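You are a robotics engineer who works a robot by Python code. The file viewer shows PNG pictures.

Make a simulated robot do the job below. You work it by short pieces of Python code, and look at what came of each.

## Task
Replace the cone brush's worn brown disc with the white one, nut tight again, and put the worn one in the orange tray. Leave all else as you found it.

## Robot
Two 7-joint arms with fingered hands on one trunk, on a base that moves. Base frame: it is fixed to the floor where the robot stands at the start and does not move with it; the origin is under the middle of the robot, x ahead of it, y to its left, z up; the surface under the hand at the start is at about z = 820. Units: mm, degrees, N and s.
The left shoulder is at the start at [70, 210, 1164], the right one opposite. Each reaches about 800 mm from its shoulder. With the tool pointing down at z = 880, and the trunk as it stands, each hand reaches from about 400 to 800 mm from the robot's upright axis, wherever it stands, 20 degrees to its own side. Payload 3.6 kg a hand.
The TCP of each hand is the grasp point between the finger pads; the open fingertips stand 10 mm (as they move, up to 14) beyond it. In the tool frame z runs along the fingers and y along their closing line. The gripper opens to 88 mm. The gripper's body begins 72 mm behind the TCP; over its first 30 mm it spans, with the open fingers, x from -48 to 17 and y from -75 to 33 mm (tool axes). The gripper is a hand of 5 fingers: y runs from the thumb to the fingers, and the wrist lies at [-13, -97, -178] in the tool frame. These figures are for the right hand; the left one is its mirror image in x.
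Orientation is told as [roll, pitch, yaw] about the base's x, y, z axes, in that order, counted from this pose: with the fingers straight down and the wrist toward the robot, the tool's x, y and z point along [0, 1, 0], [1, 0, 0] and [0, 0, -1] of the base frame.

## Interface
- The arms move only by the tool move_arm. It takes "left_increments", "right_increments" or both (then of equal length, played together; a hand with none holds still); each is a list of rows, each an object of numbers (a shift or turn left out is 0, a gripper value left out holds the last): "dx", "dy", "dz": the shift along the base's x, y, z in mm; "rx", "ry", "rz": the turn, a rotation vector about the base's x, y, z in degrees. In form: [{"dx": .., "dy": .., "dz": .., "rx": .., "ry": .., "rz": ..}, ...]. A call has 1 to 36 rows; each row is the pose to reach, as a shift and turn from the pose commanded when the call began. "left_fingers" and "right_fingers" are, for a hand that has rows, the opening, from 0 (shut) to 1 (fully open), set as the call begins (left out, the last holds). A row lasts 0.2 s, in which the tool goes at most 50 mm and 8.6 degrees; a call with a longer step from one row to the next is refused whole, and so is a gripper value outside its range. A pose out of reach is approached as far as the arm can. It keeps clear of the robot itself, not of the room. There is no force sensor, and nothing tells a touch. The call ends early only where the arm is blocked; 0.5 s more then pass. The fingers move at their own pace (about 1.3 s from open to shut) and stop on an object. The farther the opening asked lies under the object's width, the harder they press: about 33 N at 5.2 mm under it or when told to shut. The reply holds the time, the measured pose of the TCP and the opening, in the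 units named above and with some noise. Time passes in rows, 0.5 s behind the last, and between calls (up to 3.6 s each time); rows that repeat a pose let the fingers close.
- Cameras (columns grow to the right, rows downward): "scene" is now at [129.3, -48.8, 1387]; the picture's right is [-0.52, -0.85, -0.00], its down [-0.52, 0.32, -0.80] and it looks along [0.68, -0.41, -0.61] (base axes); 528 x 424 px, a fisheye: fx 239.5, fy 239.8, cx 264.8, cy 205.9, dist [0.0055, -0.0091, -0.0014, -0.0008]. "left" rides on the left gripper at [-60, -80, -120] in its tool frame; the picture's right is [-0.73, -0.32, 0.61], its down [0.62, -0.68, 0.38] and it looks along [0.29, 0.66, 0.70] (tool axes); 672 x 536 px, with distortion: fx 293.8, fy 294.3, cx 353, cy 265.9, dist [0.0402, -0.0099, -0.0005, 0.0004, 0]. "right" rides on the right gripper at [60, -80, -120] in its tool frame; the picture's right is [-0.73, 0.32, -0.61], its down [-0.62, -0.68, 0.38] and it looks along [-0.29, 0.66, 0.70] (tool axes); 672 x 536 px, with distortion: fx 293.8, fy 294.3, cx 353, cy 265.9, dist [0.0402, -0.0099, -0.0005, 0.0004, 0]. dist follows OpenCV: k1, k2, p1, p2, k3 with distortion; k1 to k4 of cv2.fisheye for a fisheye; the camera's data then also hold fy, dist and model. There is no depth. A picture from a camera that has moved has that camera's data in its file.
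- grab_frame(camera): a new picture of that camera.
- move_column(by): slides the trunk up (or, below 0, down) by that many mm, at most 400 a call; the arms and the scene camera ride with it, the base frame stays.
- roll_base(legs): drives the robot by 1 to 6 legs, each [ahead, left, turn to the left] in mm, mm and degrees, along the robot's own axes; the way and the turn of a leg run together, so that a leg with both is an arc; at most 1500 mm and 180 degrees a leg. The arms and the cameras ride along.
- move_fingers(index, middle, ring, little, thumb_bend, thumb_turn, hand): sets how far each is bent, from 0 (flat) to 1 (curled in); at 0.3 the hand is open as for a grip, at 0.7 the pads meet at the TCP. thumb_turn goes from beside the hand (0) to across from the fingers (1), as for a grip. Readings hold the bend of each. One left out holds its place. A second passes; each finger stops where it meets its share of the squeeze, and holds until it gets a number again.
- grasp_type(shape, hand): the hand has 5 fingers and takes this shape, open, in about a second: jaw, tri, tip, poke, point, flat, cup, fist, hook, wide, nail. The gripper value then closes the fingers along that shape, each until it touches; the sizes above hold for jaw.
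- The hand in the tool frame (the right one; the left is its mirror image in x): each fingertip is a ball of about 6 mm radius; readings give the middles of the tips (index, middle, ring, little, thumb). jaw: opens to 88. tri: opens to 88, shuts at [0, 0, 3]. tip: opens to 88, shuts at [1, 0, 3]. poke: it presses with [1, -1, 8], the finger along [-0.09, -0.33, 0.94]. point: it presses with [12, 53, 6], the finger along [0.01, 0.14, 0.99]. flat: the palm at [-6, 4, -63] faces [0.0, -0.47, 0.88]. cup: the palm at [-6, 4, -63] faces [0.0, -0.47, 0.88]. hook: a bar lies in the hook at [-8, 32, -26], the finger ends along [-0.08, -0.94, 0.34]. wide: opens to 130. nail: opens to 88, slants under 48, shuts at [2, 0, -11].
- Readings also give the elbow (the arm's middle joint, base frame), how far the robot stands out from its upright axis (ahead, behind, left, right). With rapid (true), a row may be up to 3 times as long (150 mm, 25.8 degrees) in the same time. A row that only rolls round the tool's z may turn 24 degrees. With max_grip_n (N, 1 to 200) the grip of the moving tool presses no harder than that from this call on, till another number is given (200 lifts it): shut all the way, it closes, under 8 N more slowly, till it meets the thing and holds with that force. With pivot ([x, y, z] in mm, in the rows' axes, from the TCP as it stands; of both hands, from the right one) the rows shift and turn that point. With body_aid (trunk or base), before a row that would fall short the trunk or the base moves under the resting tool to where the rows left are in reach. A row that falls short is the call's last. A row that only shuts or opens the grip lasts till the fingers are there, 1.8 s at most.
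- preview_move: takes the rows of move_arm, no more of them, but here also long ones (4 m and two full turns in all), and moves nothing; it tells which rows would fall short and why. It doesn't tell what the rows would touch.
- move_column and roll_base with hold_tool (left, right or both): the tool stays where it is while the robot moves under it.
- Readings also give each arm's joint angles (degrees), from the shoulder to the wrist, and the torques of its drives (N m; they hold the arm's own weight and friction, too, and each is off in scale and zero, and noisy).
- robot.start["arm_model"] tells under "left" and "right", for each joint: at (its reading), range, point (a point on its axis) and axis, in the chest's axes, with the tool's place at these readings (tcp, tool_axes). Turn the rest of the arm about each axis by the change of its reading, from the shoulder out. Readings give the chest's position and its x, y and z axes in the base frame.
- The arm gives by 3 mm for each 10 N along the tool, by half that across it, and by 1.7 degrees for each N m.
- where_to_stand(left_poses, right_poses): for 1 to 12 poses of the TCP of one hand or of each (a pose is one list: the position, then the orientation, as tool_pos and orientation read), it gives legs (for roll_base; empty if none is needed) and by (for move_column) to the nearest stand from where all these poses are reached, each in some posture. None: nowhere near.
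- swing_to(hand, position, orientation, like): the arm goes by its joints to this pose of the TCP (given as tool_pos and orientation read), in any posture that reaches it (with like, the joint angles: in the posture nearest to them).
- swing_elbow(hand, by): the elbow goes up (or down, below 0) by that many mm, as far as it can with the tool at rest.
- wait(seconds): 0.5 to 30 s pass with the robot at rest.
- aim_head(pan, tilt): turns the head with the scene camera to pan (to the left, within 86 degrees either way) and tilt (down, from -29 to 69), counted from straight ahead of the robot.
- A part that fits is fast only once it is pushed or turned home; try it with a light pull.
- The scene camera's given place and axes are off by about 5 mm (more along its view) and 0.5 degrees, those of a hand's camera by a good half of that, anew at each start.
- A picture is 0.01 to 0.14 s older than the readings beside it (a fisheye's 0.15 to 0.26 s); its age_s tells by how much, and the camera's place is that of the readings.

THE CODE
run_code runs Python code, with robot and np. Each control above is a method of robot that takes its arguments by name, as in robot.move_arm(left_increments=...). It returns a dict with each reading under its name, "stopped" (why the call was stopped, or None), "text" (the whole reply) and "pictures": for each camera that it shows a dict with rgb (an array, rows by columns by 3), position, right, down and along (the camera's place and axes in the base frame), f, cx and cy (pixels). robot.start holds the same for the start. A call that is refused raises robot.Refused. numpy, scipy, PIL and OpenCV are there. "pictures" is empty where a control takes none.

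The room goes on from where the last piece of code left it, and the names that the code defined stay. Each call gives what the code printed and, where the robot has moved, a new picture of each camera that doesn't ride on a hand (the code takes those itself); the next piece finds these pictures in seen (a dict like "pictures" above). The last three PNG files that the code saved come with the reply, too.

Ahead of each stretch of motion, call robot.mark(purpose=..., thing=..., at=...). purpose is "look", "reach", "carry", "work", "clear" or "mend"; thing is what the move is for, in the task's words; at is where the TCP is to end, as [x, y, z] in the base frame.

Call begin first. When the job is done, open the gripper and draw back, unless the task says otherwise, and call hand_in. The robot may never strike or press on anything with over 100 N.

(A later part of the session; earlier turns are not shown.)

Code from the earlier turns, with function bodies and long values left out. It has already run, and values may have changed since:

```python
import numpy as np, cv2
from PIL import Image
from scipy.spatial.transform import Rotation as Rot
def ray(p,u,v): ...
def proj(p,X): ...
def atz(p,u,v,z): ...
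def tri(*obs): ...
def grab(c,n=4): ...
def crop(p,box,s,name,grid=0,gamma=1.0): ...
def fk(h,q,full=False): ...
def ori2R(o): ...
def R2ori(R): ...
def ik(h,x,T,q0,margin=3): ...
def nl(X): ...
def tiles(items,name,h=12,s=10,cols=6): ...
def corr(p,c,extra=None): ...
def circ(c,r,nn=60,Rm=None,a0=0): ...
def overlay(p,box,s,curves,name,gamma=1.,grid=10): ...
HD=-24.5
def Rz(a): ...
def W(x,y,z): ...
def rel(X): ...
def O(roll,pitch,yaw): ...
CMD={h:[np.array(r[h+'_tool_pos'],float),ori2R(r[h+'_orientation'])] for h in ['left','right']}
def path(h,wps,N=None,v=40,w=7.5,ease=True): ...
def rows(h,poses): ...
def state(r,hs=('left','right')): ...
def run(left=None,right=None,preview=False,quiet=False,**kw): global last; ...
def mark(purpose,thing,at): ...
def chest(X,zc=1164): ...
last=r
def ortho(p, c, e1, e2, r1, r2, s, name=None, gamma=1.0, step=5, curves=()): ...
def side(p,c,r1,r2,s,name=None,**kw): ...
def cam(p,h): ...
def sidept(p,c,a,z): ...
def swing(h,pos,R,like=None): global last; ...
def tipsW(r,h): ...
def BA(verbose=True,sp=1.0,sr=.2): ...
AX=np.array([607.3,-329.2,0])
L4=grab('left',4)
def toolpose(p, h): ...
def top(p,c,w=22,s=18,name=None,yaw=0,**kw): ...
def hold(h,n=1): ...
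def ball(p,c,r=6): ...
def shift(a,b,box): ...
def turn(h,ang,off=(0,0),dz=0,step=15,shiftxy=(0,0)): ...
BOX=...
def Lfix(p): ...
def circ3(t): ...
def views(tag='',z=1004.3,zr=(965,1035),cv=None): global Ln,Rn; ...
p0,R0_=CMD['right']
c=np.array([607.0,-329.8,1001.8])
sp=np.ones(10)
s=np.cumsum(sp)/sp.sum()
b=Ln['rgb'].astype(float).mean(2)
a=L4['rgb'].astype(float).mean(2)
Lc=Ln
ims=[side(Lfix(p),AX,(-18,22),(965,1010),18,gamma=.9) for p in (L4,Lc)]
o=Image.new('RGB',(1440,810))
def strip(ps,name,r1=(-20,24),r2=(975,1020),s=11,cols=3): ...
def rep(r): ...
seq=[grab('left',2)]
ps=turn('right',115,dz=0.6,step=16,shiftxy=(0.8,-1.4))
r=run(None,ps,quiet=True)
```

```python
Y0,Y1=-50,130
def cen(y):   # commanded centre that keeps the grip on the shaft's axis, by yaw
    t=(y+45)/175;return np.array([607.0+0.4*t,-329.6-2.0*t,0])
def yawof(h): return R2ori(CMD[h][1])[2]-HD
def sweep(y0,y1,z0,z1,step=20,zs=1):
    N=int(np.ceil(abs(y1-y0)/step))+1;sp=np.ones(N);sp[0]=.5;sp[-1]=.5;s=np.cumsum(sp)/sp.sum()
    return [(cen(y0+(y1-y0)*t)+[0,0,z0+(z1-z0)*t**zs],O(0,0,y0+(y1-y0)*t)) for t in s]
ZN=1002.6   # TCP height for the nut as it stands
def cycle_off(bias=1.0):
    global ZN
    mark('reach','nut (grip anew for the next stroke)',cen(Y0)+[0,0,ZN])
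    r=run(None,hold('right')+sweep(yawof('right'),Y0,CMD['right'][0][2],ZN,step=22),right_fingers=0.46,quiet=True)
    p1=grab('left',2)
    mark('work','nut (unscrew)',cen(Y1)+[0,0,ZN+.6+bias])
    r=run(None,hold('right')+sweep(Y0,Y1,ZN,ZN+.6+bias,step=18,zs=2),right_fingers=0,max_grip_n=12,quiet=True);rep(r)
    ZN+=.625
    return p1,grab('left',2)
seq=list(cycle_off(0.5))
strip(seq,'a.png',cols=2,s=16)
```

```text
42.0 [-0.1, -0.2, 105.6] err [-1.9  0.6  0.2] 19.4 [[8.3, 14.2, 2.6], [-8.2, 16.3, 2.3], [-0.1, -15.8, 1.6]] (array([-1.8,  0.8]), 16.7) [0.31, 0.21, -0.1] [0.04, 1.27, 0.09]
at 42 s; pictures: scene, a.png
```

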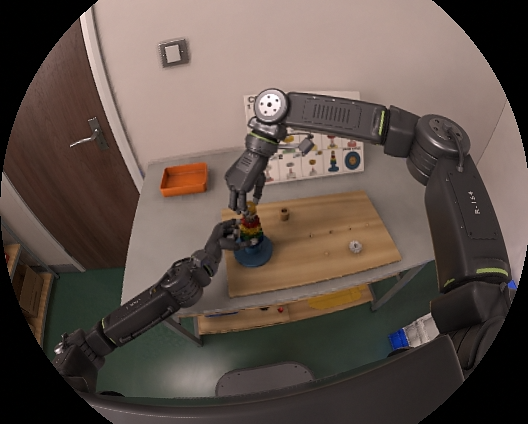

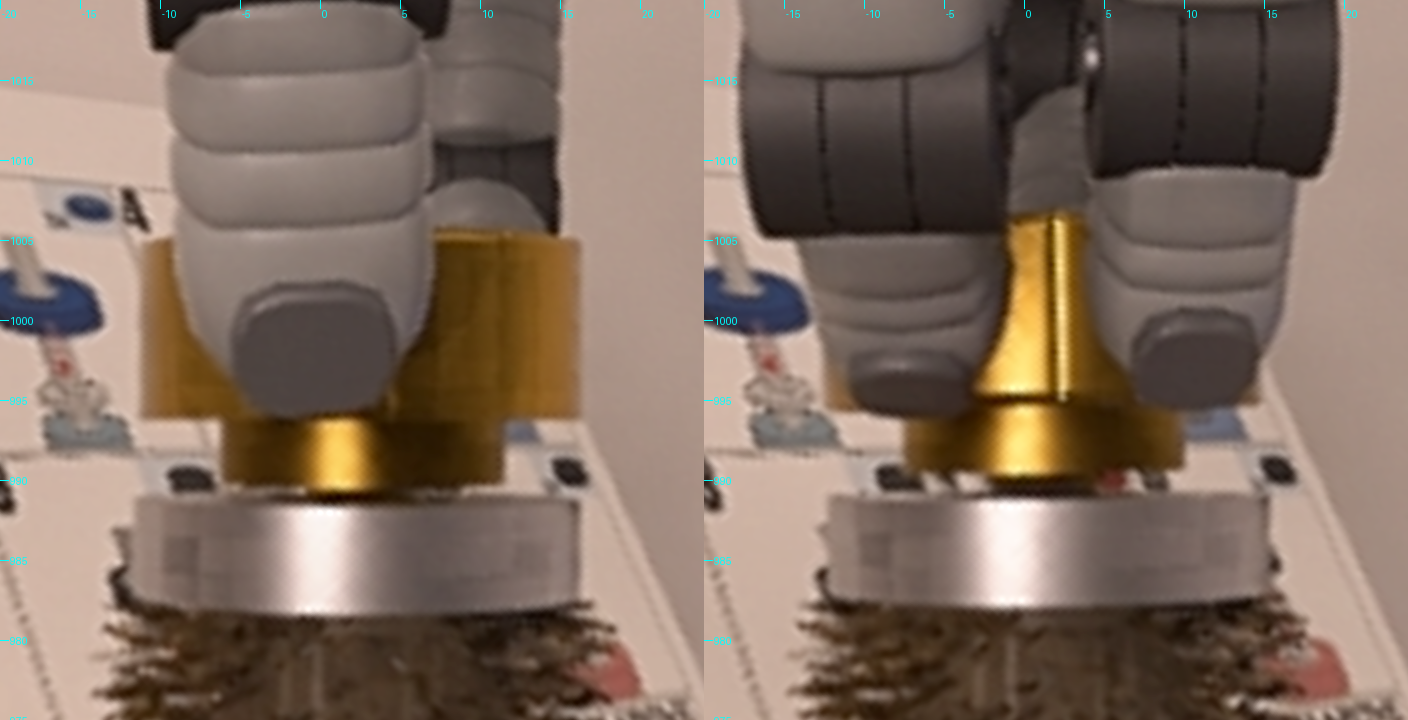

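```python
def gap(p,zmax=1030):
    s=10;im=np.array(side(Lfix(p),AX,(-20,24),(975,zmax),s,step=0)).astype(np.float32)
    R_,G_,B_=im[...,0],im[...,1],im[...,2]
    gold=(B_/(R_+1)<0.33)&(G_/(R_+1)>0.5)&(R_>45)
    z=zmax-(np.arange(im.shape[0])+.5)/s;a=-20+(np.arange(im.shape[1])+.5)/s
    wid=gold.sum(1)/s;ok=(wid>12)&(z>987.5)
    zb=z[ok].min() if ok.any() else np.nan
    row=np.argmin(abs(z-(zb+1.5)));ac=a[gold[row]].mean()
    g=im[:,(a>ac-7)&(a<ac+7)].mean((1,2));sel=(z>979)&(z<985);dg=np.gradient(g);zw=z[sel][np.argmin(dg[sel])]
    return dict(collar=round(zb,2),a=round(ac,1),washer_bottom=round(zw,2),gap=round(zb-zw-7.0,2))
print([gap(p) for p in [L4,Lc]+seq])
seq=[]
for i in range(2):
    p1,p2=cycle_off(0.8);seq+=[p1,p2];g1,g2=gap(p1),gap(p2);print(g1,g2)
    if g2['gap']-g1['gap']>1.0 or g2['gap']-g1['gap']<0.3: break
strip(seq,'a.png',cols=2,s=16)
```

```text
[{'collar': np.float64(989.05), 'a': np.float64(1.4), 'washer_bottom': np.float64(981.55), 'gap': np.float64(0.5)}, {'collar': np.float64(989.25), 'a': np.float64(2.1), 'washer_bottom': np.float64(981.15), 'gap': np.float64(1.1)}, {'collar': np.float64(990.25), 'a': np.float64(1.7), 'washer_bottom': np.float64(981.55), 'gap': np.float64(1.7)}, {'collar': np.float64(991.05), 'a': np.float64(1.1), 'washer_bottom': np.float64(982.05), 'gap': np.float64(2.0)}]
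50.0 [-0.1, -0.2, 105.4] err [-0.4  0.6 -0.3] 18.5 [[8.1, 14.2, 2.6], [-7.4, 16.0, 2.6], [0.7, -17.0, 2.4]] (array([-1.4, -0. ]), 17.1) [0.15, 0.04, -0.02] [-0.05, 1.05, 0.07]
{'collar': np.float64(990.95), 'a': np.float64(1.2), 'washer_bottom': np.float64(981.25), 'gap': np.float64(2.7)} {'collar': np.float64(991.75), 'a': np.float64(2.5), 'washer_bottom': np.float64(982.25), 'gap': np.float64(2.5)}
at 50 s; pictures: scene, a.png
```

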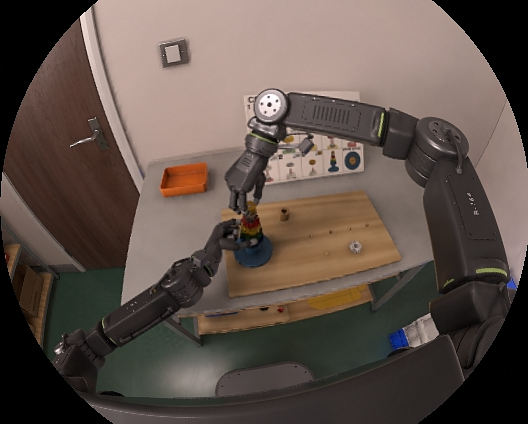

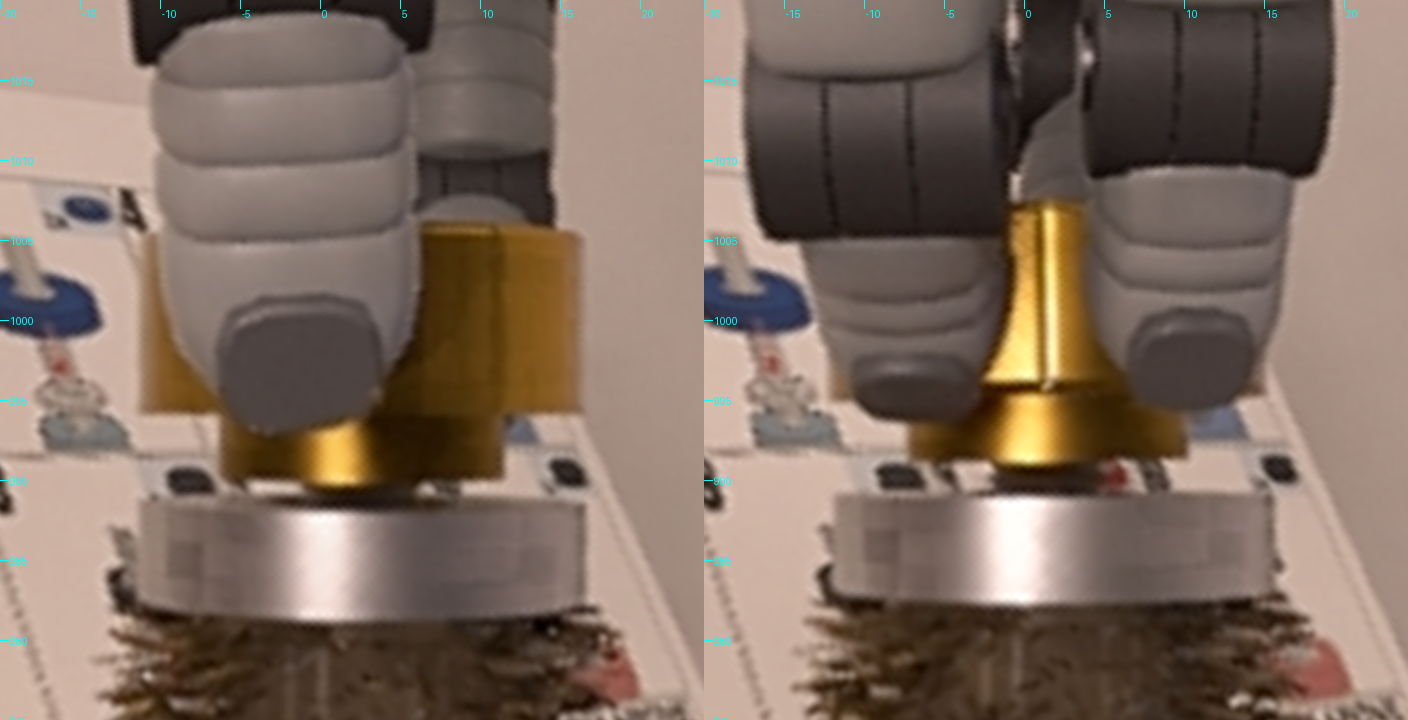

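```python
prev=2.5;seq=[]
for i in range(3):
    p1,p2=cycle_off(0.8);seq+=[p1,p2];g2=gap(p2);print(g2)
    if g2['gap']-prev>0.95 or g2['gap']-prev<0.25: break
    prev=g2['gap']
strip(seq,'a.png',cols=2,s=12)
```

```text
57.3 [-0.2, -0.1, 105.2] err [ 0.4  0.5 -1.2] 18.5 [[6.4, 15.2, 3.0], [-7.9, 16.0, 4.0], [0.8, -16.3, 2.2]] (array([-1.6,  0.4]), 16.8) [0.6, 0.1, -0.06] [-0.19, 1.1, 0.14]
{'collar': np.float64(992.45), 'a': np.float64(1.8), 'washer_bottom': np.float64(982.15), 'gap': np.float64(3.3)}
65.0 [0.0, -0.3, 105.6] err [-0.4 -0.8 -1.8] 19.8 [[8.2, 14.8, 3.4], [-8.0, 14.2, 3.3], [-0.3, -18.0, 2.2]] (array([ 0.7, -0.7]), 17.3) [0.12, -0.07, -0.08] [-0.13, 0.9, 0.16]
{'collar': np.float64(993.15), 'a': np.float64(3.1), 'washer_bottom': np.float64(982.05), 'gap': np.float64(4.1)}
72.8 [-0.2, -0.1, 105.6] err [ 0.4  0.1 -2.5] 17.5 [[8.2, 14.1, 2.9], [-7.6, 13.6, 3.3], [0.2, -15.7, 1.8]] (array([0.7, 0.1]), 15.8) [0.57, 0.1, -0.06] [-0.03, 0.8, 0.08]
{'collar': np.float64(993.65), 'a': np.float64(2.8), 'washer_bottom': np.float64(982.05), 'gap': np.float64(4.6)}
at 73 s; pictures: scene, a.png
```

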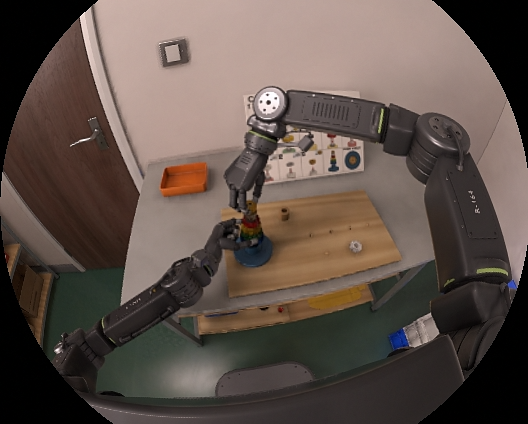

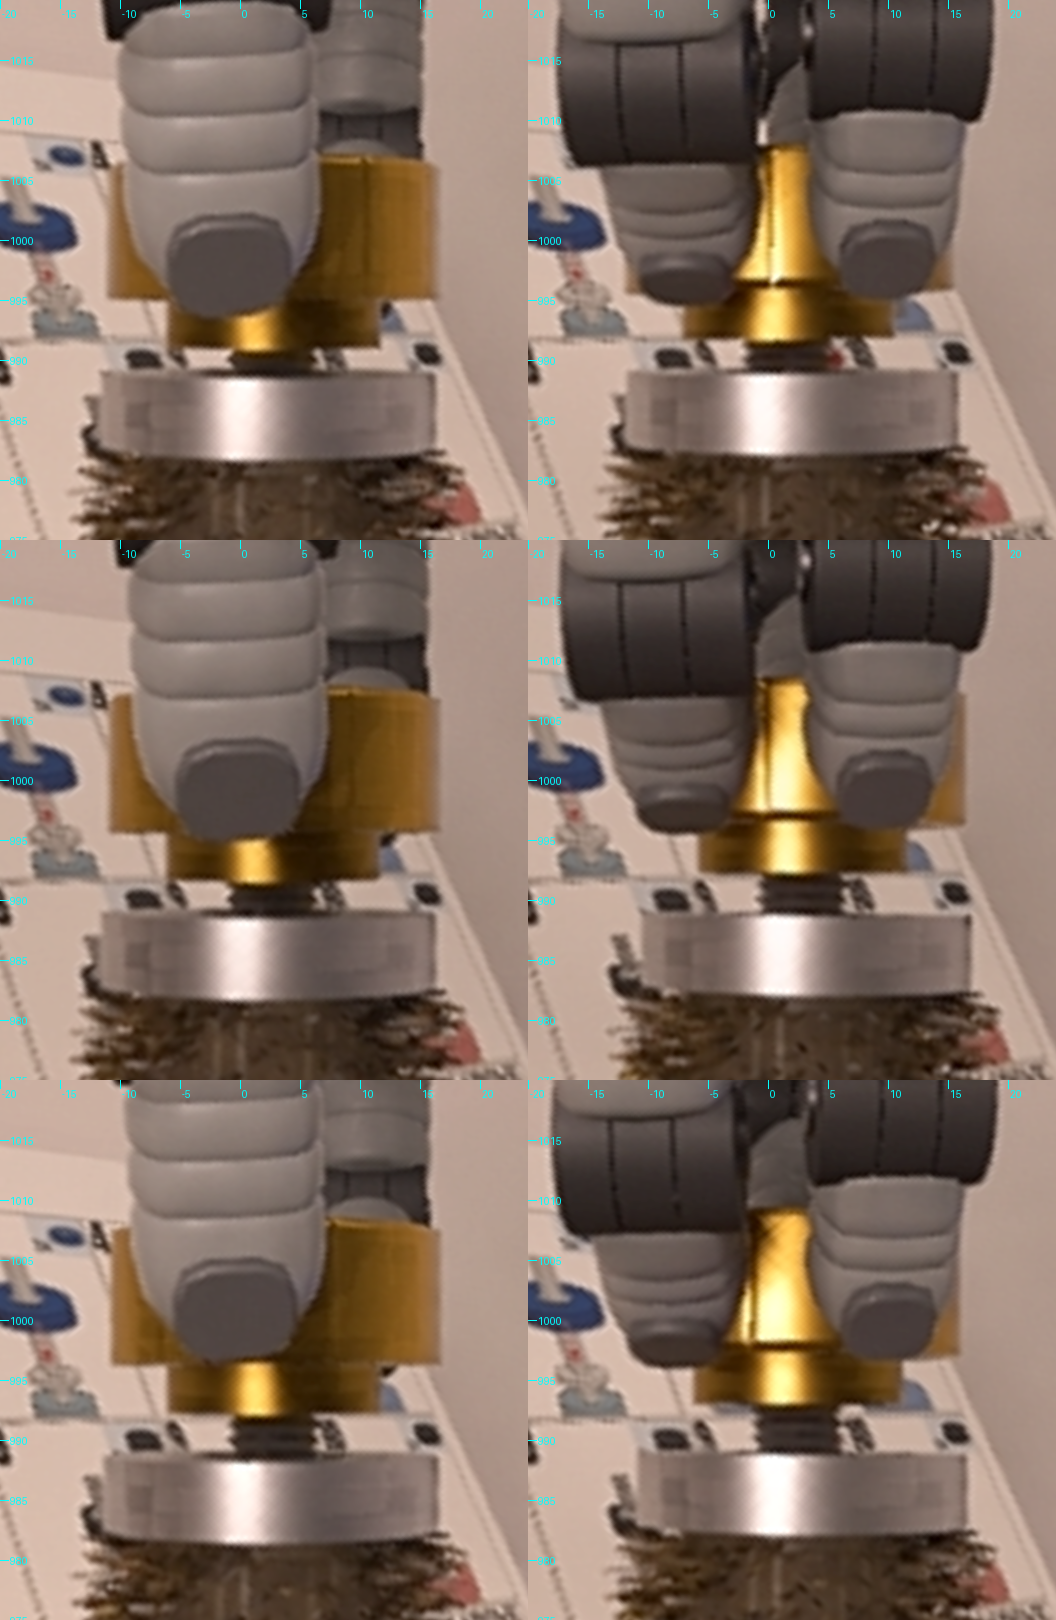

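```python
run(None,sweep(130,-75,ZN,ZN,step=20),preview=True)
run(None,sweep(130,-65,ZN,ZN,step=20)+sweep(-65,150,ZN,ZN,step=18),preview=True)
state(last,['right','left']);print(last['chest position'])
views()
```

```text
right hand would fall short: row 11, 12 (row 11: joint 5, 6 at its end (1 is at the shoulder); short by 1.0 mm and 143.0 degrees; another posture of the arm reaches the last pose; with body_aid the robot looks for a place from which the rows are in reach)
right fingertips at the last pose, as now bent (base frame): [[612.0, -344.0, 1003.0], [597.0, -341.0, 1003.0], [587.0, -322.0, 1061.0], [577.0, -319.0, 1065.0], [609.0, -313.0, 1004.0]]
right hand would fall short: row 10, 11, 12, 13 (row 10: joint 5, 6 at its end (1 is at the shoulder); short by 1.0 mm and 153.0 degrees; another posture of the arm reaches the last pose; with body_aid the robot looks for a place from which the rows are in reach)
right fingertips at the last pose, as now bent (base frame): [[593.0, -325.0, 1003.0], [606.0, -316.0, 1003.0], [627.0, -323.0, 1061.0], [635.0, -318.0, 1065.0], [617.0, -345.0, 1004.0]]
right pos [607.8, -331.5, 1004.0] ori [-0.2, -0.1, 105.6] err [ 0.4  0.1 -2.5] [ 0.1 -0.2  0.1] open 17.5 
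   q [100.3, 27.5, -101.3, 83.3, 136.6, -76.9, -81.9] tq [16.95, -0.16, 6.23, -1.74, 0.57, 0.1, -0.06] 
   tips [[8.2, 14.1, 2.9], [-7.6, 13.6, 3.3], [-20.7, -3.5, -55.1], [-31.4, -5.0, -59.3], [0.2, -15.7, 1.8]] [0.63, 0.64, 1.0, 1.0, 0.61, 1.0]
left pos [608.8, -326.7, 916.9] ori [-79.9, 0.0, -14.2] err [ 0.4 -1.4 -0.4] [ 0.1 -0.   0.3] open 35.3 
   q [25.5, 36.8, -60.2, 116.1, -17.6, -24.4, 142.1] tq [5.95, 4.18, 1.6, 4.8, -0.03, 0.8, 0.08] 
   tips [[0.3, 24.9, 2.9], [7.7, -1.5, -50.1], [21.4, -4.6, -54.7], [31.1, -5.0, -58.7], [1.2, -29.9, 1.6]] [0.52, 1.0, 1.0, 1.0, 0.55, 1.0]
[195.1, -98.9, 1161.4]
at 73 s; pictures: scene, v.png, w.png
```

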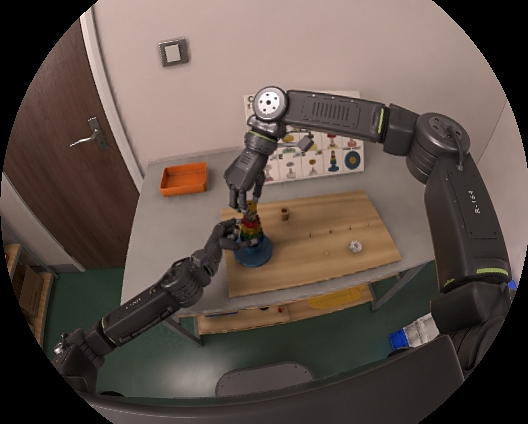

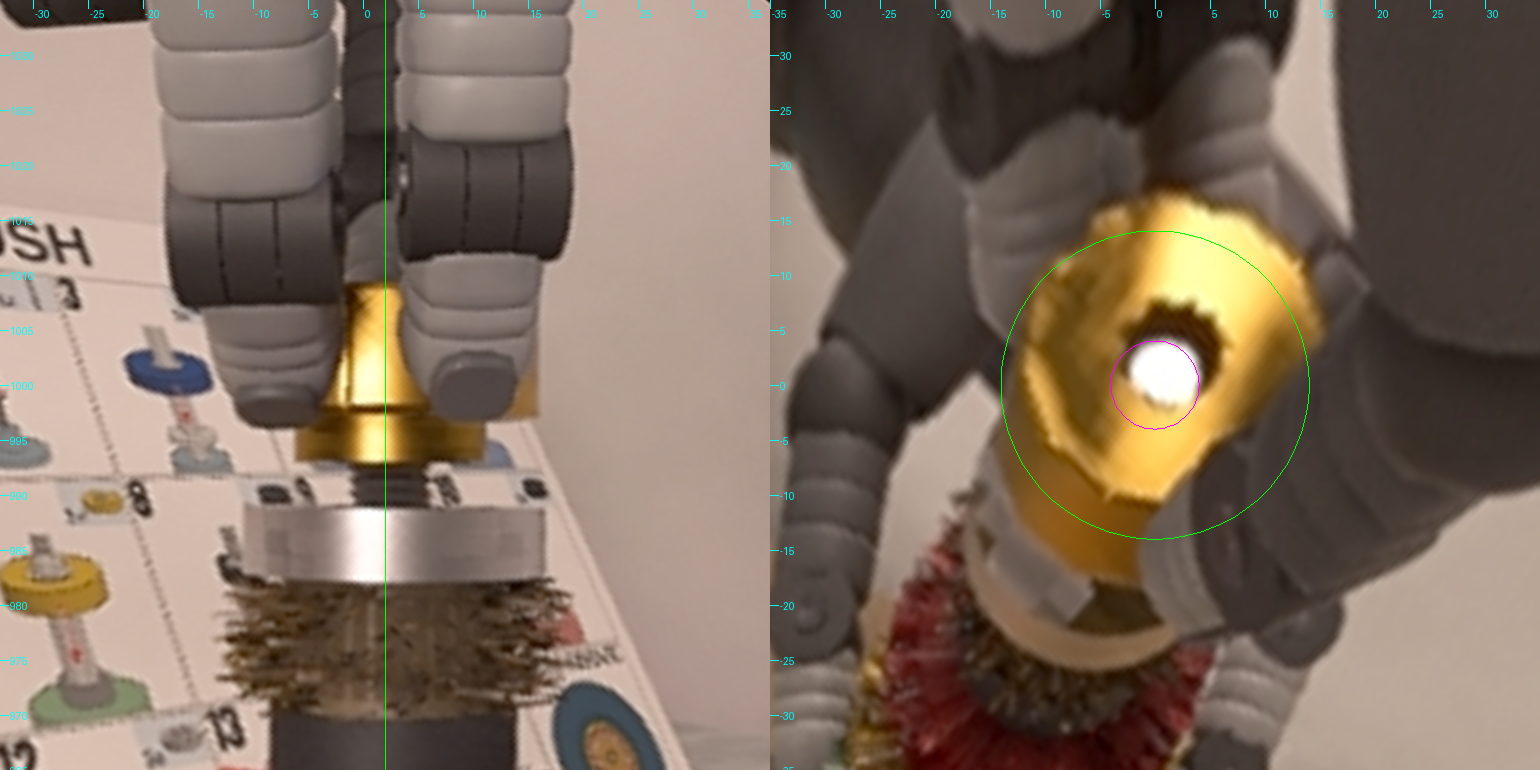

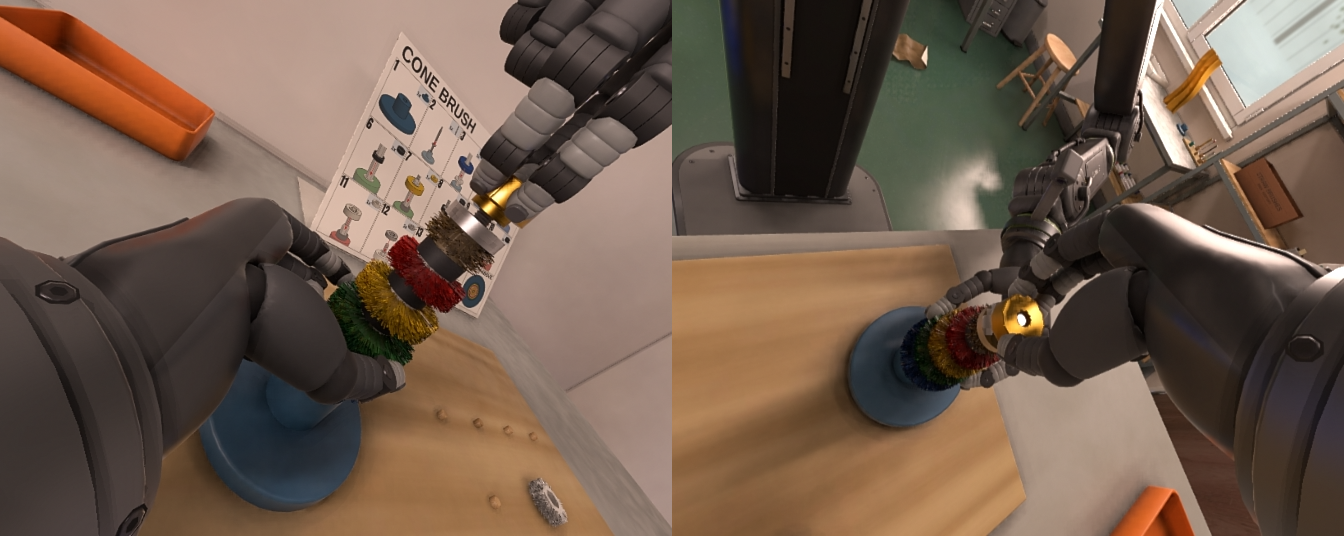

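```python
def rows(h,poses):
    p0,R0_=CMD[h];o=[];pv=np.zeros(3)
    for p,R in poses:
        d=p-p0;rv=np.degrees(Rot.from_matrix(R@R0_.T).as_rotvec());m=np.linalg.norm(rv)
        if m>1e-6:
            alt=rv/m*(m-360)
            if np.linalg.norm(alt-pv)<np.linalg.norm(rv-pv): rv=alt
        pv=rv
        o.append(dict(zip(['dx','dy','dz','rx','ry','rz'],[round(float(x),3) for x in np.r_[d,rv]])))
    return o
run(None,sweep(130,-85,ZN+8,ZN+8,step=10),preview=True)
run(None,sweep(130,-65,ZN+8,ZN+8,step=20)+sweep(-65,155,ZN+8,ZN+8,step=10),preview=True)
```

```text
every row is in reach
right fingertips at the last pose, as now bent (base frame): [[610.0, -345.0, 1011.0], [595.0, -339.0, 1011.0], [588.0, -318.0, 1069.0], [579.0, -314.0, 1073.0], [612.0, -314.0, 1012.0]]
right hand would fall short: row 34 (row 34: joint 5, 6 at its end (1 is at the shoulder); short by 1.0 mm and 5.0 degrees; the last pose is in reach with the trunk moved by 50.0 mm; with body_aid the robot looks for a place from which the rows are in reach)
right fingertips at the last pose, as now bent (base frame): [[592.0, -326.0, 1011.0], [605.0, -317.0, 1011.0], [626.0, -321.0, 1069.0], [634.0, -315.0, 1073.0], [618.0, -344.0, 1012.0]]
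at 73 s; pictures: scene
```

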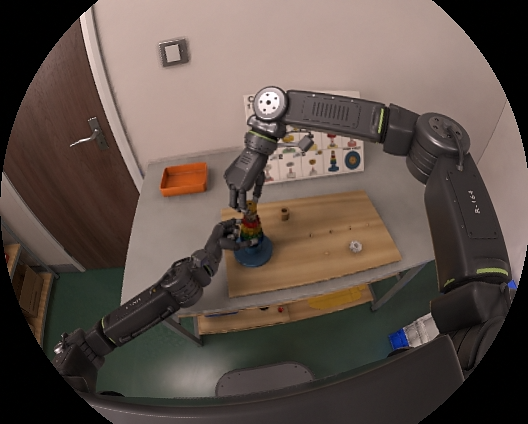

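```python
Y0,Y1=-70,135
PS=1.25*(Y1-Y0)/360
def cycle_off(bias=1.0):
    global ZN
    mark('reach','nut (grip anew for the next stroke)',cen(Y0)+[0,0,ZN])
    r=run(None,hold('right')+sweep(yawof('right'),Y0,CMD['right'][0][2],ZN,step=23),right_fingers=0.46,quiet=True)
    assert not r['stopped']
    p1=grab('left',2)
    mark('work','nut (unscrew)',cen(Y1)+[0,0,ZN+PS+bias])
    r=run(None,hold('right')+sweep(Y0,Y1,ZN,ZN+PS+bias,step=21,zs=2),right_fingers=0,max_grip_n=12,quiet=True);rep(r)
    assert not r['stopped']
    ZN+=PS
    return p1,grab('left',2)
prev=4.6;seq=[]
for i in range(3):
    p1,p2=cycle_off(0.9);seq+=[p1,p2];g2=gap(p2);print(g2)
    if g2['gap']-prev>1.1 or g2['gap']-prev<0.3: break
    prev=g2['gap']
strip(seq,'a.png',cols=2,s=12)
```

```text
80.4 [0.1, -0.3, 110.4] err [ 0.7 -0.9 -0. ] 19.0 [[7.4, 14.6, 3.0], [-6.4, 13.9, 3.2], [2.4, -17.6, 2.3]] (array([ 1.3, -0.9]), 16.7) [0.37, -0.05, -0.03] [-0.13, 1.13, 0.19]
{'collar': np.float64(994.45), 'a': np.float64(1.9), 'washer_bottom': np.float64(982.35), 'gap': np.float64(5.1)}
88.0 [0.0, -0.1, 110.3] err [-0.3 -0.2 -1.7] 17.9 [[8.0, 13.1, 3.2], [-7.9, 14.8, 3.6], [-0.4, -15.0, 1.8]] (array([-1.4,  0.6]), 15.6) [0.29, 0.0, 0.0] [-0.06, 1.13, 0.12]
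{'collar': np.float64(994.65), 'a': np.float64(1.3), 'washer_bottom': np.float64(982.15), 'gap': np.float64(5.5)}
96.5 [-0.2, -0.2, 110.5] err [-0.2  1.6  0. ] 21.3 [[7.3, 14.6, 2.4], [-8.0, 15.4, 2.6], [0.3, -18.5, 2.2]] (array([-1.2, -0.9]), 17.7) [0.53, -0.03, -0.05] [-0.07, 0.93, 0.1]
{'collar': np.float64(996.35), 'a': np.float64(1.7), 'washer_bottom': np.float64(981.85), 'gap': np.float64(7.5)}
at 97 s; pictures: scene, a.png
```

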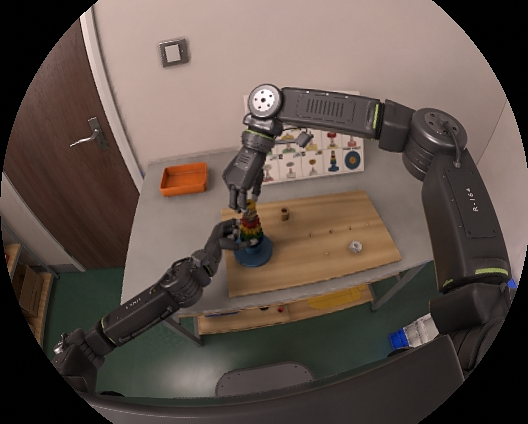

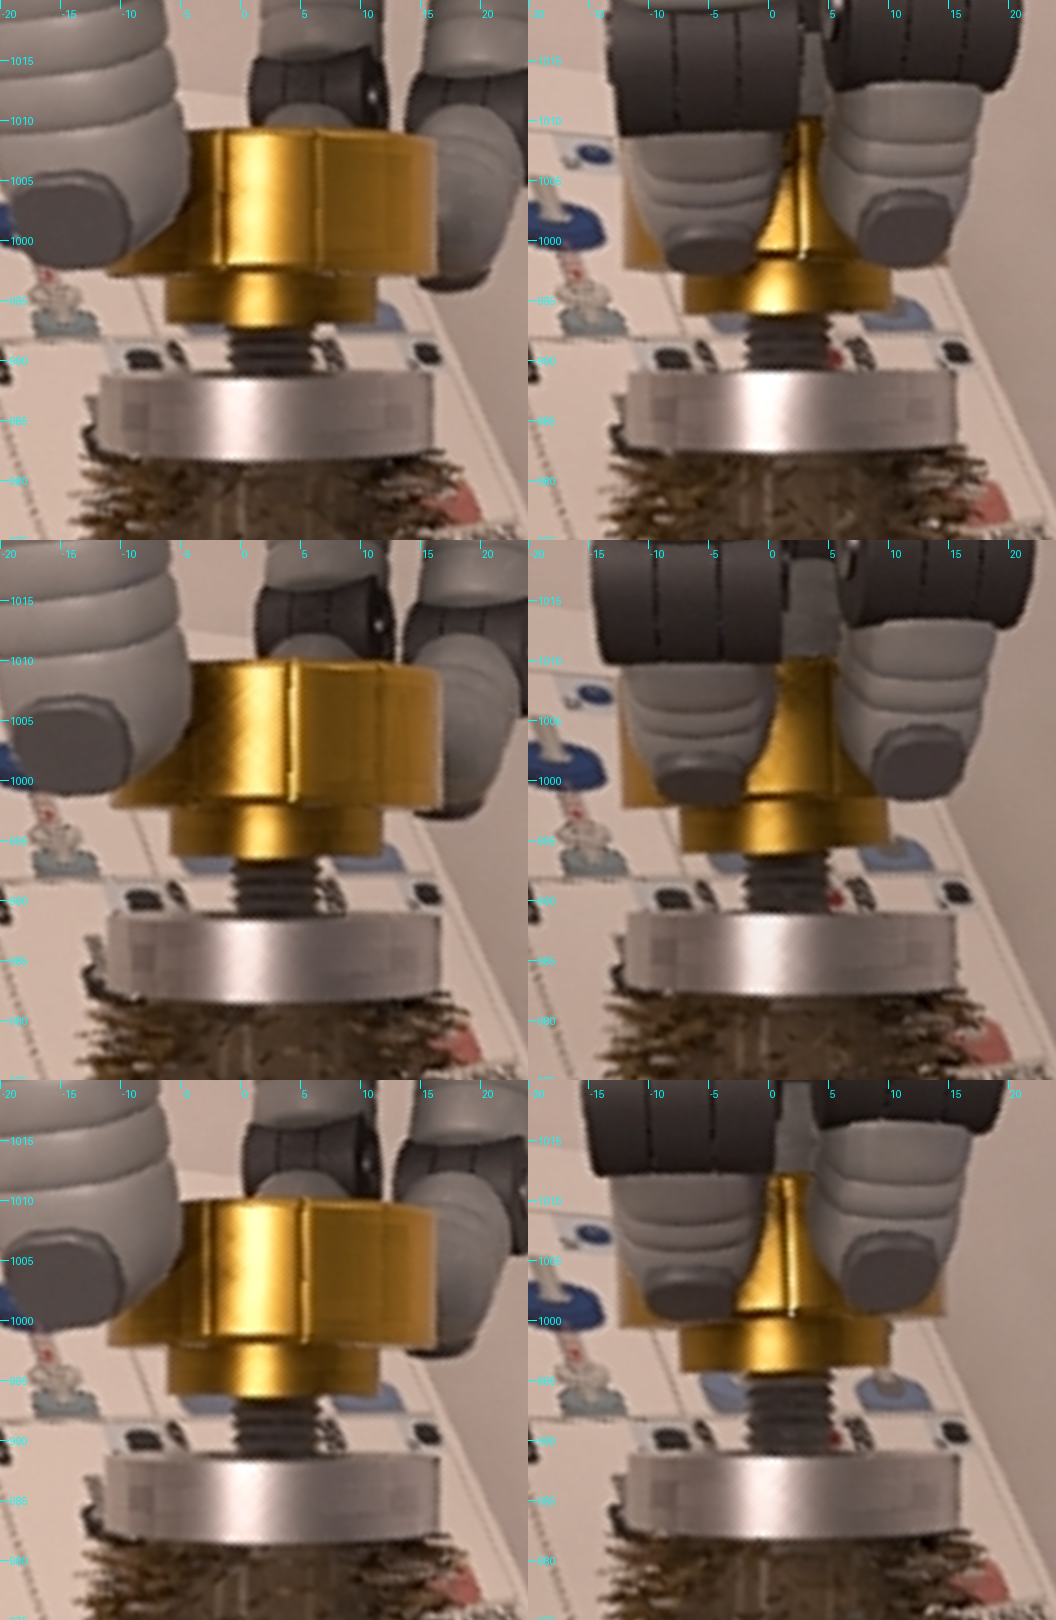

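```python
p0,R0_=CMD['right'];print(p0)
NUTP=W(415,-160,0)
mark('carry','nut (to the board)',NUTP+[0,0,846])
r=run(None,[(p0+[0,0,d],R0_) for d in (2,5,9,14,19)],quiet=True);rep(r)
views(z=1030,zr=(970,1040))
```

```text
[ 607.41142857 -331.65714286 1008.76041667]
98.1 [-0.2, -0.3, 110.5] err [0.2 0.3 0.6] 21.1 [[6.9, 14.1, 2.9], [-8.0, 15.4, 2.6], [-1.6, -17.6, 1.5]] (array([-1.9, -0.5]), 17.1) [0.61, -0.2, -0.01] [-0.13, 0.58, 0.15]
at 98 s; pictures: scene, v.png, w.png
```

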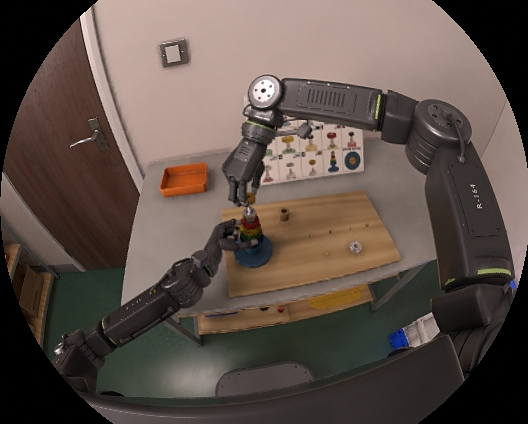

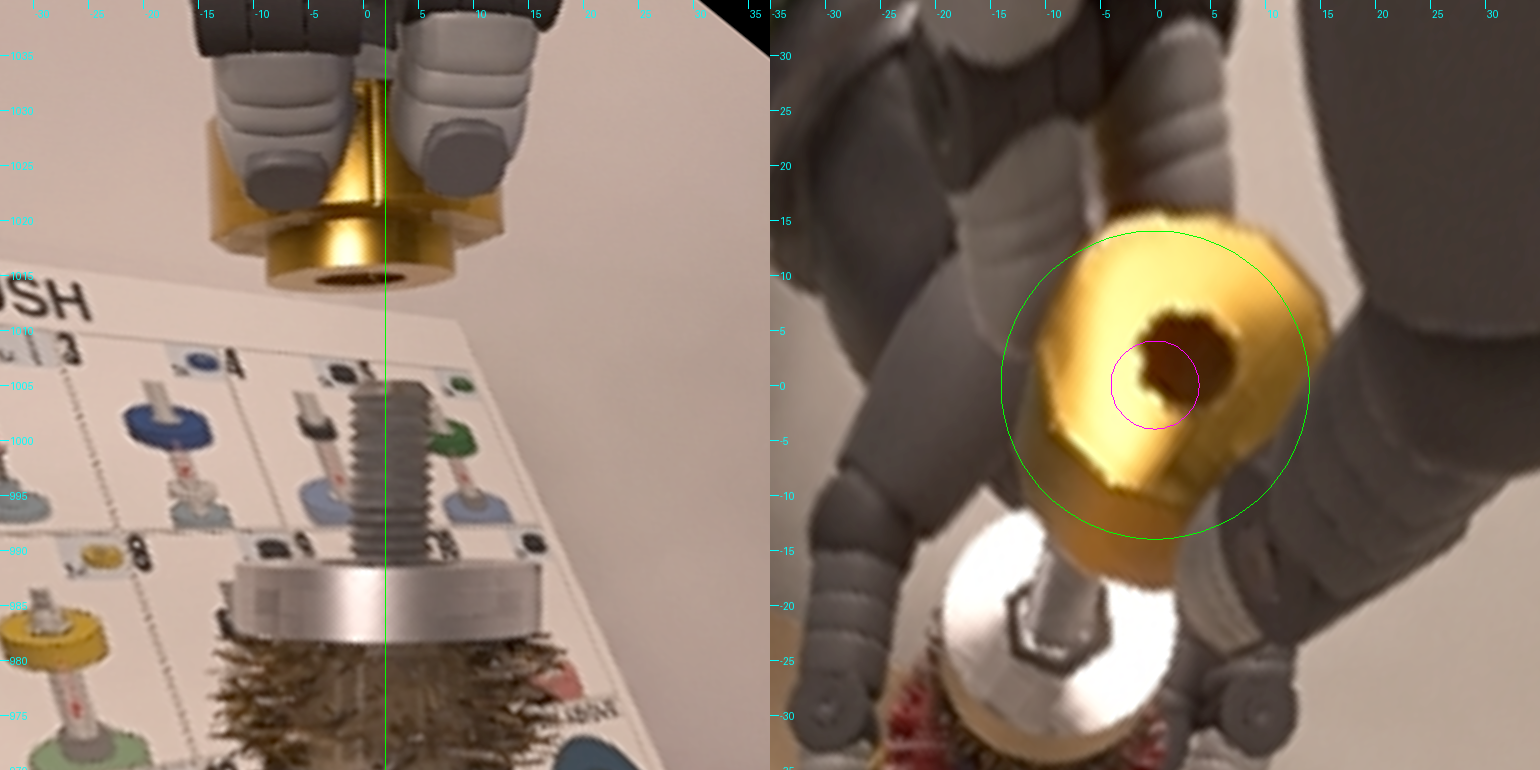

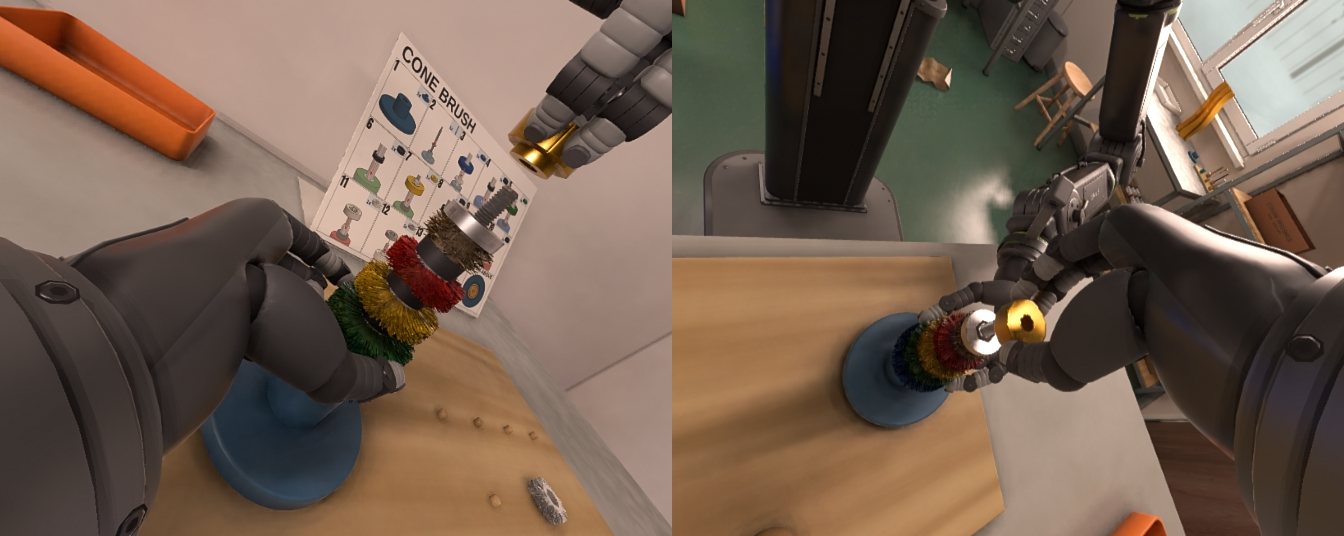

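```python
Rlift=Rn;Llift=Ln
ps=path('right',[(W(445,-120,1012),O(0,0,85)),(NUTP+[0,0,890],O(0,0,30)),(NUTP+[0,0,858],O(0,0,20))],w=7.5)
ps+=[(NUTP+[0,0,z],O(0,0,20)) for z in (851,846.3)]
print(len(ps));run(None,ps,preview=True)
r=run(None,ps);rep(r)
R4=grab('right',4);Ln=grab('left',3)
o=Image.new('RGB',(1344,536));o.paste(Image.fromarray(Ln['rgb']),(0,0));o.paste(Image.fromarray(R4['rgb']),(672,0));o.save('w.png')
crop(R4,(280,260,420,380),8,'a.png',10)
side(Lfix(Ln),NUTP,(-40,40),(820,880),12,'b.png',gamma=.8)
```

```text
20
every row is in reach
right fingertips at the last pose, as now bent (base frame): [[520.0, -409.0, 843.0], [520.0, -424.0, 843.0], [500.0, -435.0, 901.0], [498.0, -445.0, 905.0], [487.0, -415.0, 844.0]]
right pos [505.4, -414.3, 845.9] ori [0.3, 0.2, -4.2] err [-0.3  0.4 -0.4] [0.3 0.2 0.3] open 20.1 
   q [89.8, 58.4, -121.3, 133.0, 27.7, -53.6, 79.1] tq [9.6, -0.7, 4.15, 1.91, -0.35, 0.02, 0.04] 
   tips [[6.9, 14.1, 2.9], [-6.9, 14.4, 3.0], [-20.6, -3.5, -55.2], [-30.8, -4.6, -59.3], [-1.3, -18.3, 1.7]] [0.62, 0.62, 1.0, 1.0, 0.6, 1.0]
102.5 [0.3, 0.2, -4.2] err [-0.3  0.4 -0.4] 20.1 [[6.9, 14.1, 2.9], [-6.9, 14.4, 3.0], [-1.3, -18.3, 1.7]] (array([-0.3, -1.3]), 17.0) [-0.35, 0.02, 0.04] [-0.11, 0.73, 0.23]
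at 103 s; pictures: scene, w.png, a.png, b.png
```

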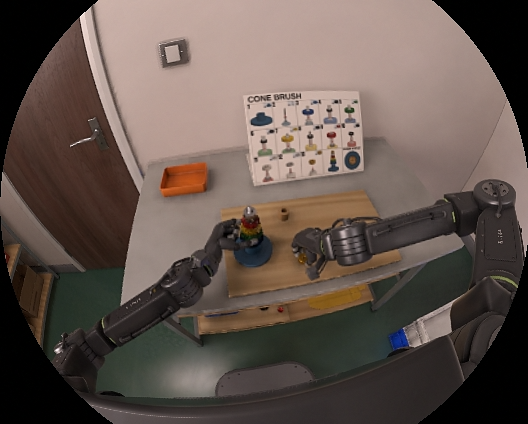

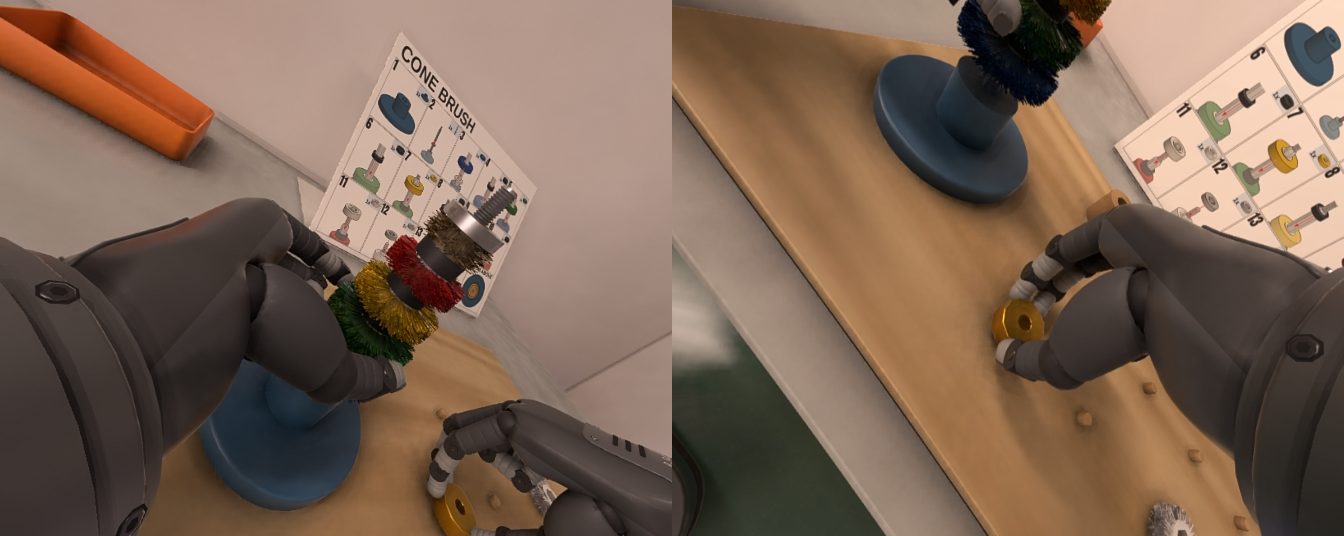

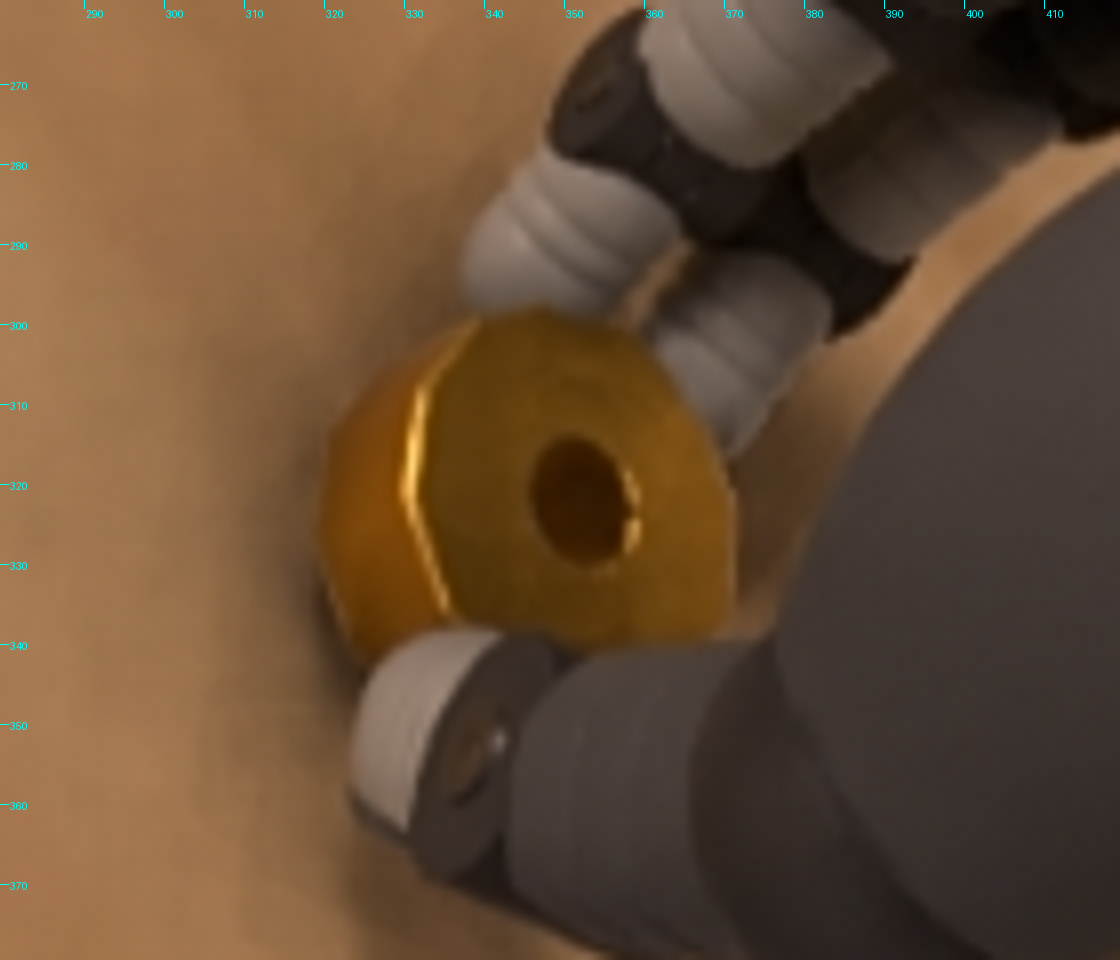

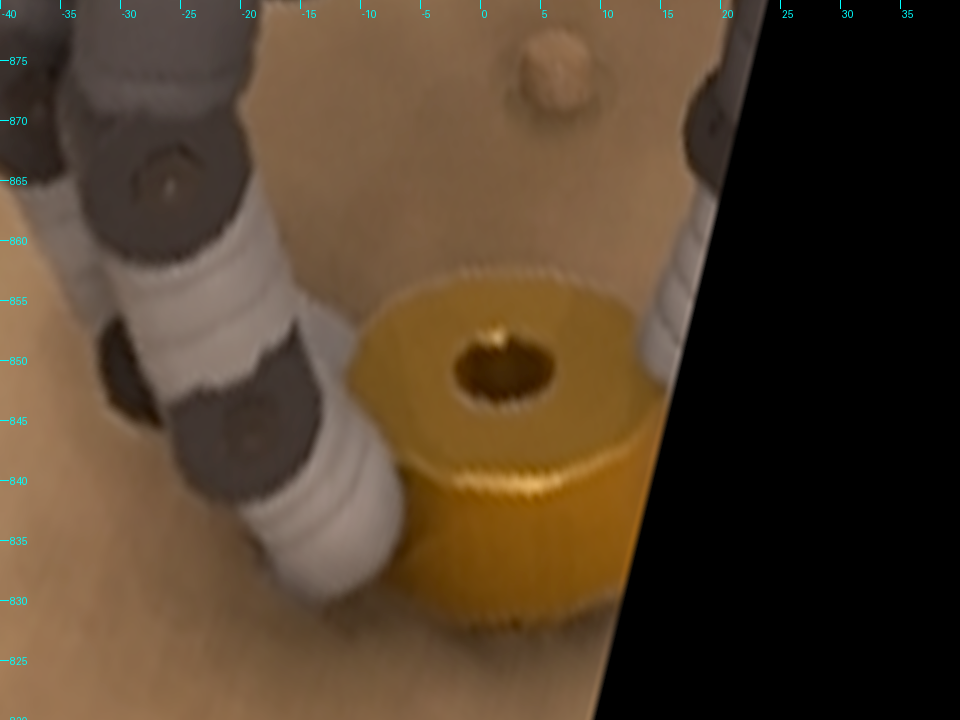

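```python
NUTPOSE=[CMD['right'][0].copy(),CMD['right'][1].copy()]
p0,R0_=CMD['right']
mark('clear','nut',p0+[0,0,25])
r=run(None,hold('right')+[(p0+[0,0,8],R0_),(p0+[0,0,28],R0_)],right_fingers=0.46,quiet=True)
R5=grab('right',4)
YW=40
tgt=cen(YW)+[0,0,989.5]
mark('reach','washer',tgt)
ps=path('right',[(W(430,-140,985),O(0,0,28)),(W(462,-75,1035),O(0,0,36)),(cen(YW)+[0,0,1025],O(0,0,YW)),(cen(YW)+[0,0,1000],None)],v=32)+[(tgt+[0,0,3],O(0,0,YW)),(tgt,O(0,0,YW))]
r=run(None,ps)
crop(R5,(260,260,420,400),7,'a.png',10)
views(z=988.6,zr=(960,1030))
```

```text
right pos [606.0, -331.3, 989.6] ori [0.0, 0.2, 15.6] err [-1.2 -0.7  0.1] [-0.1  0.2  0.1] open 40.4 
   q [108.3, 39.0, -109.9, 120.2, 69.2, -49.1, 51.7] tq [11.8, -0.55, 5.29, -0.44, -0.28, 0.24, 0.04] 
   tips [[7.0, 25.8, 3.2], [-7.3, 25.7, 3.2], [-20.4, -6.3, -46.2], [-30.9, -6.6, -51.9], [-0.8, -26.8, 2.2]] [0.52, 0.52, 0.95, 0.96, 0.51, 1.0]
at 108 s; pictures: scene, a.png, v.png, w.png
```

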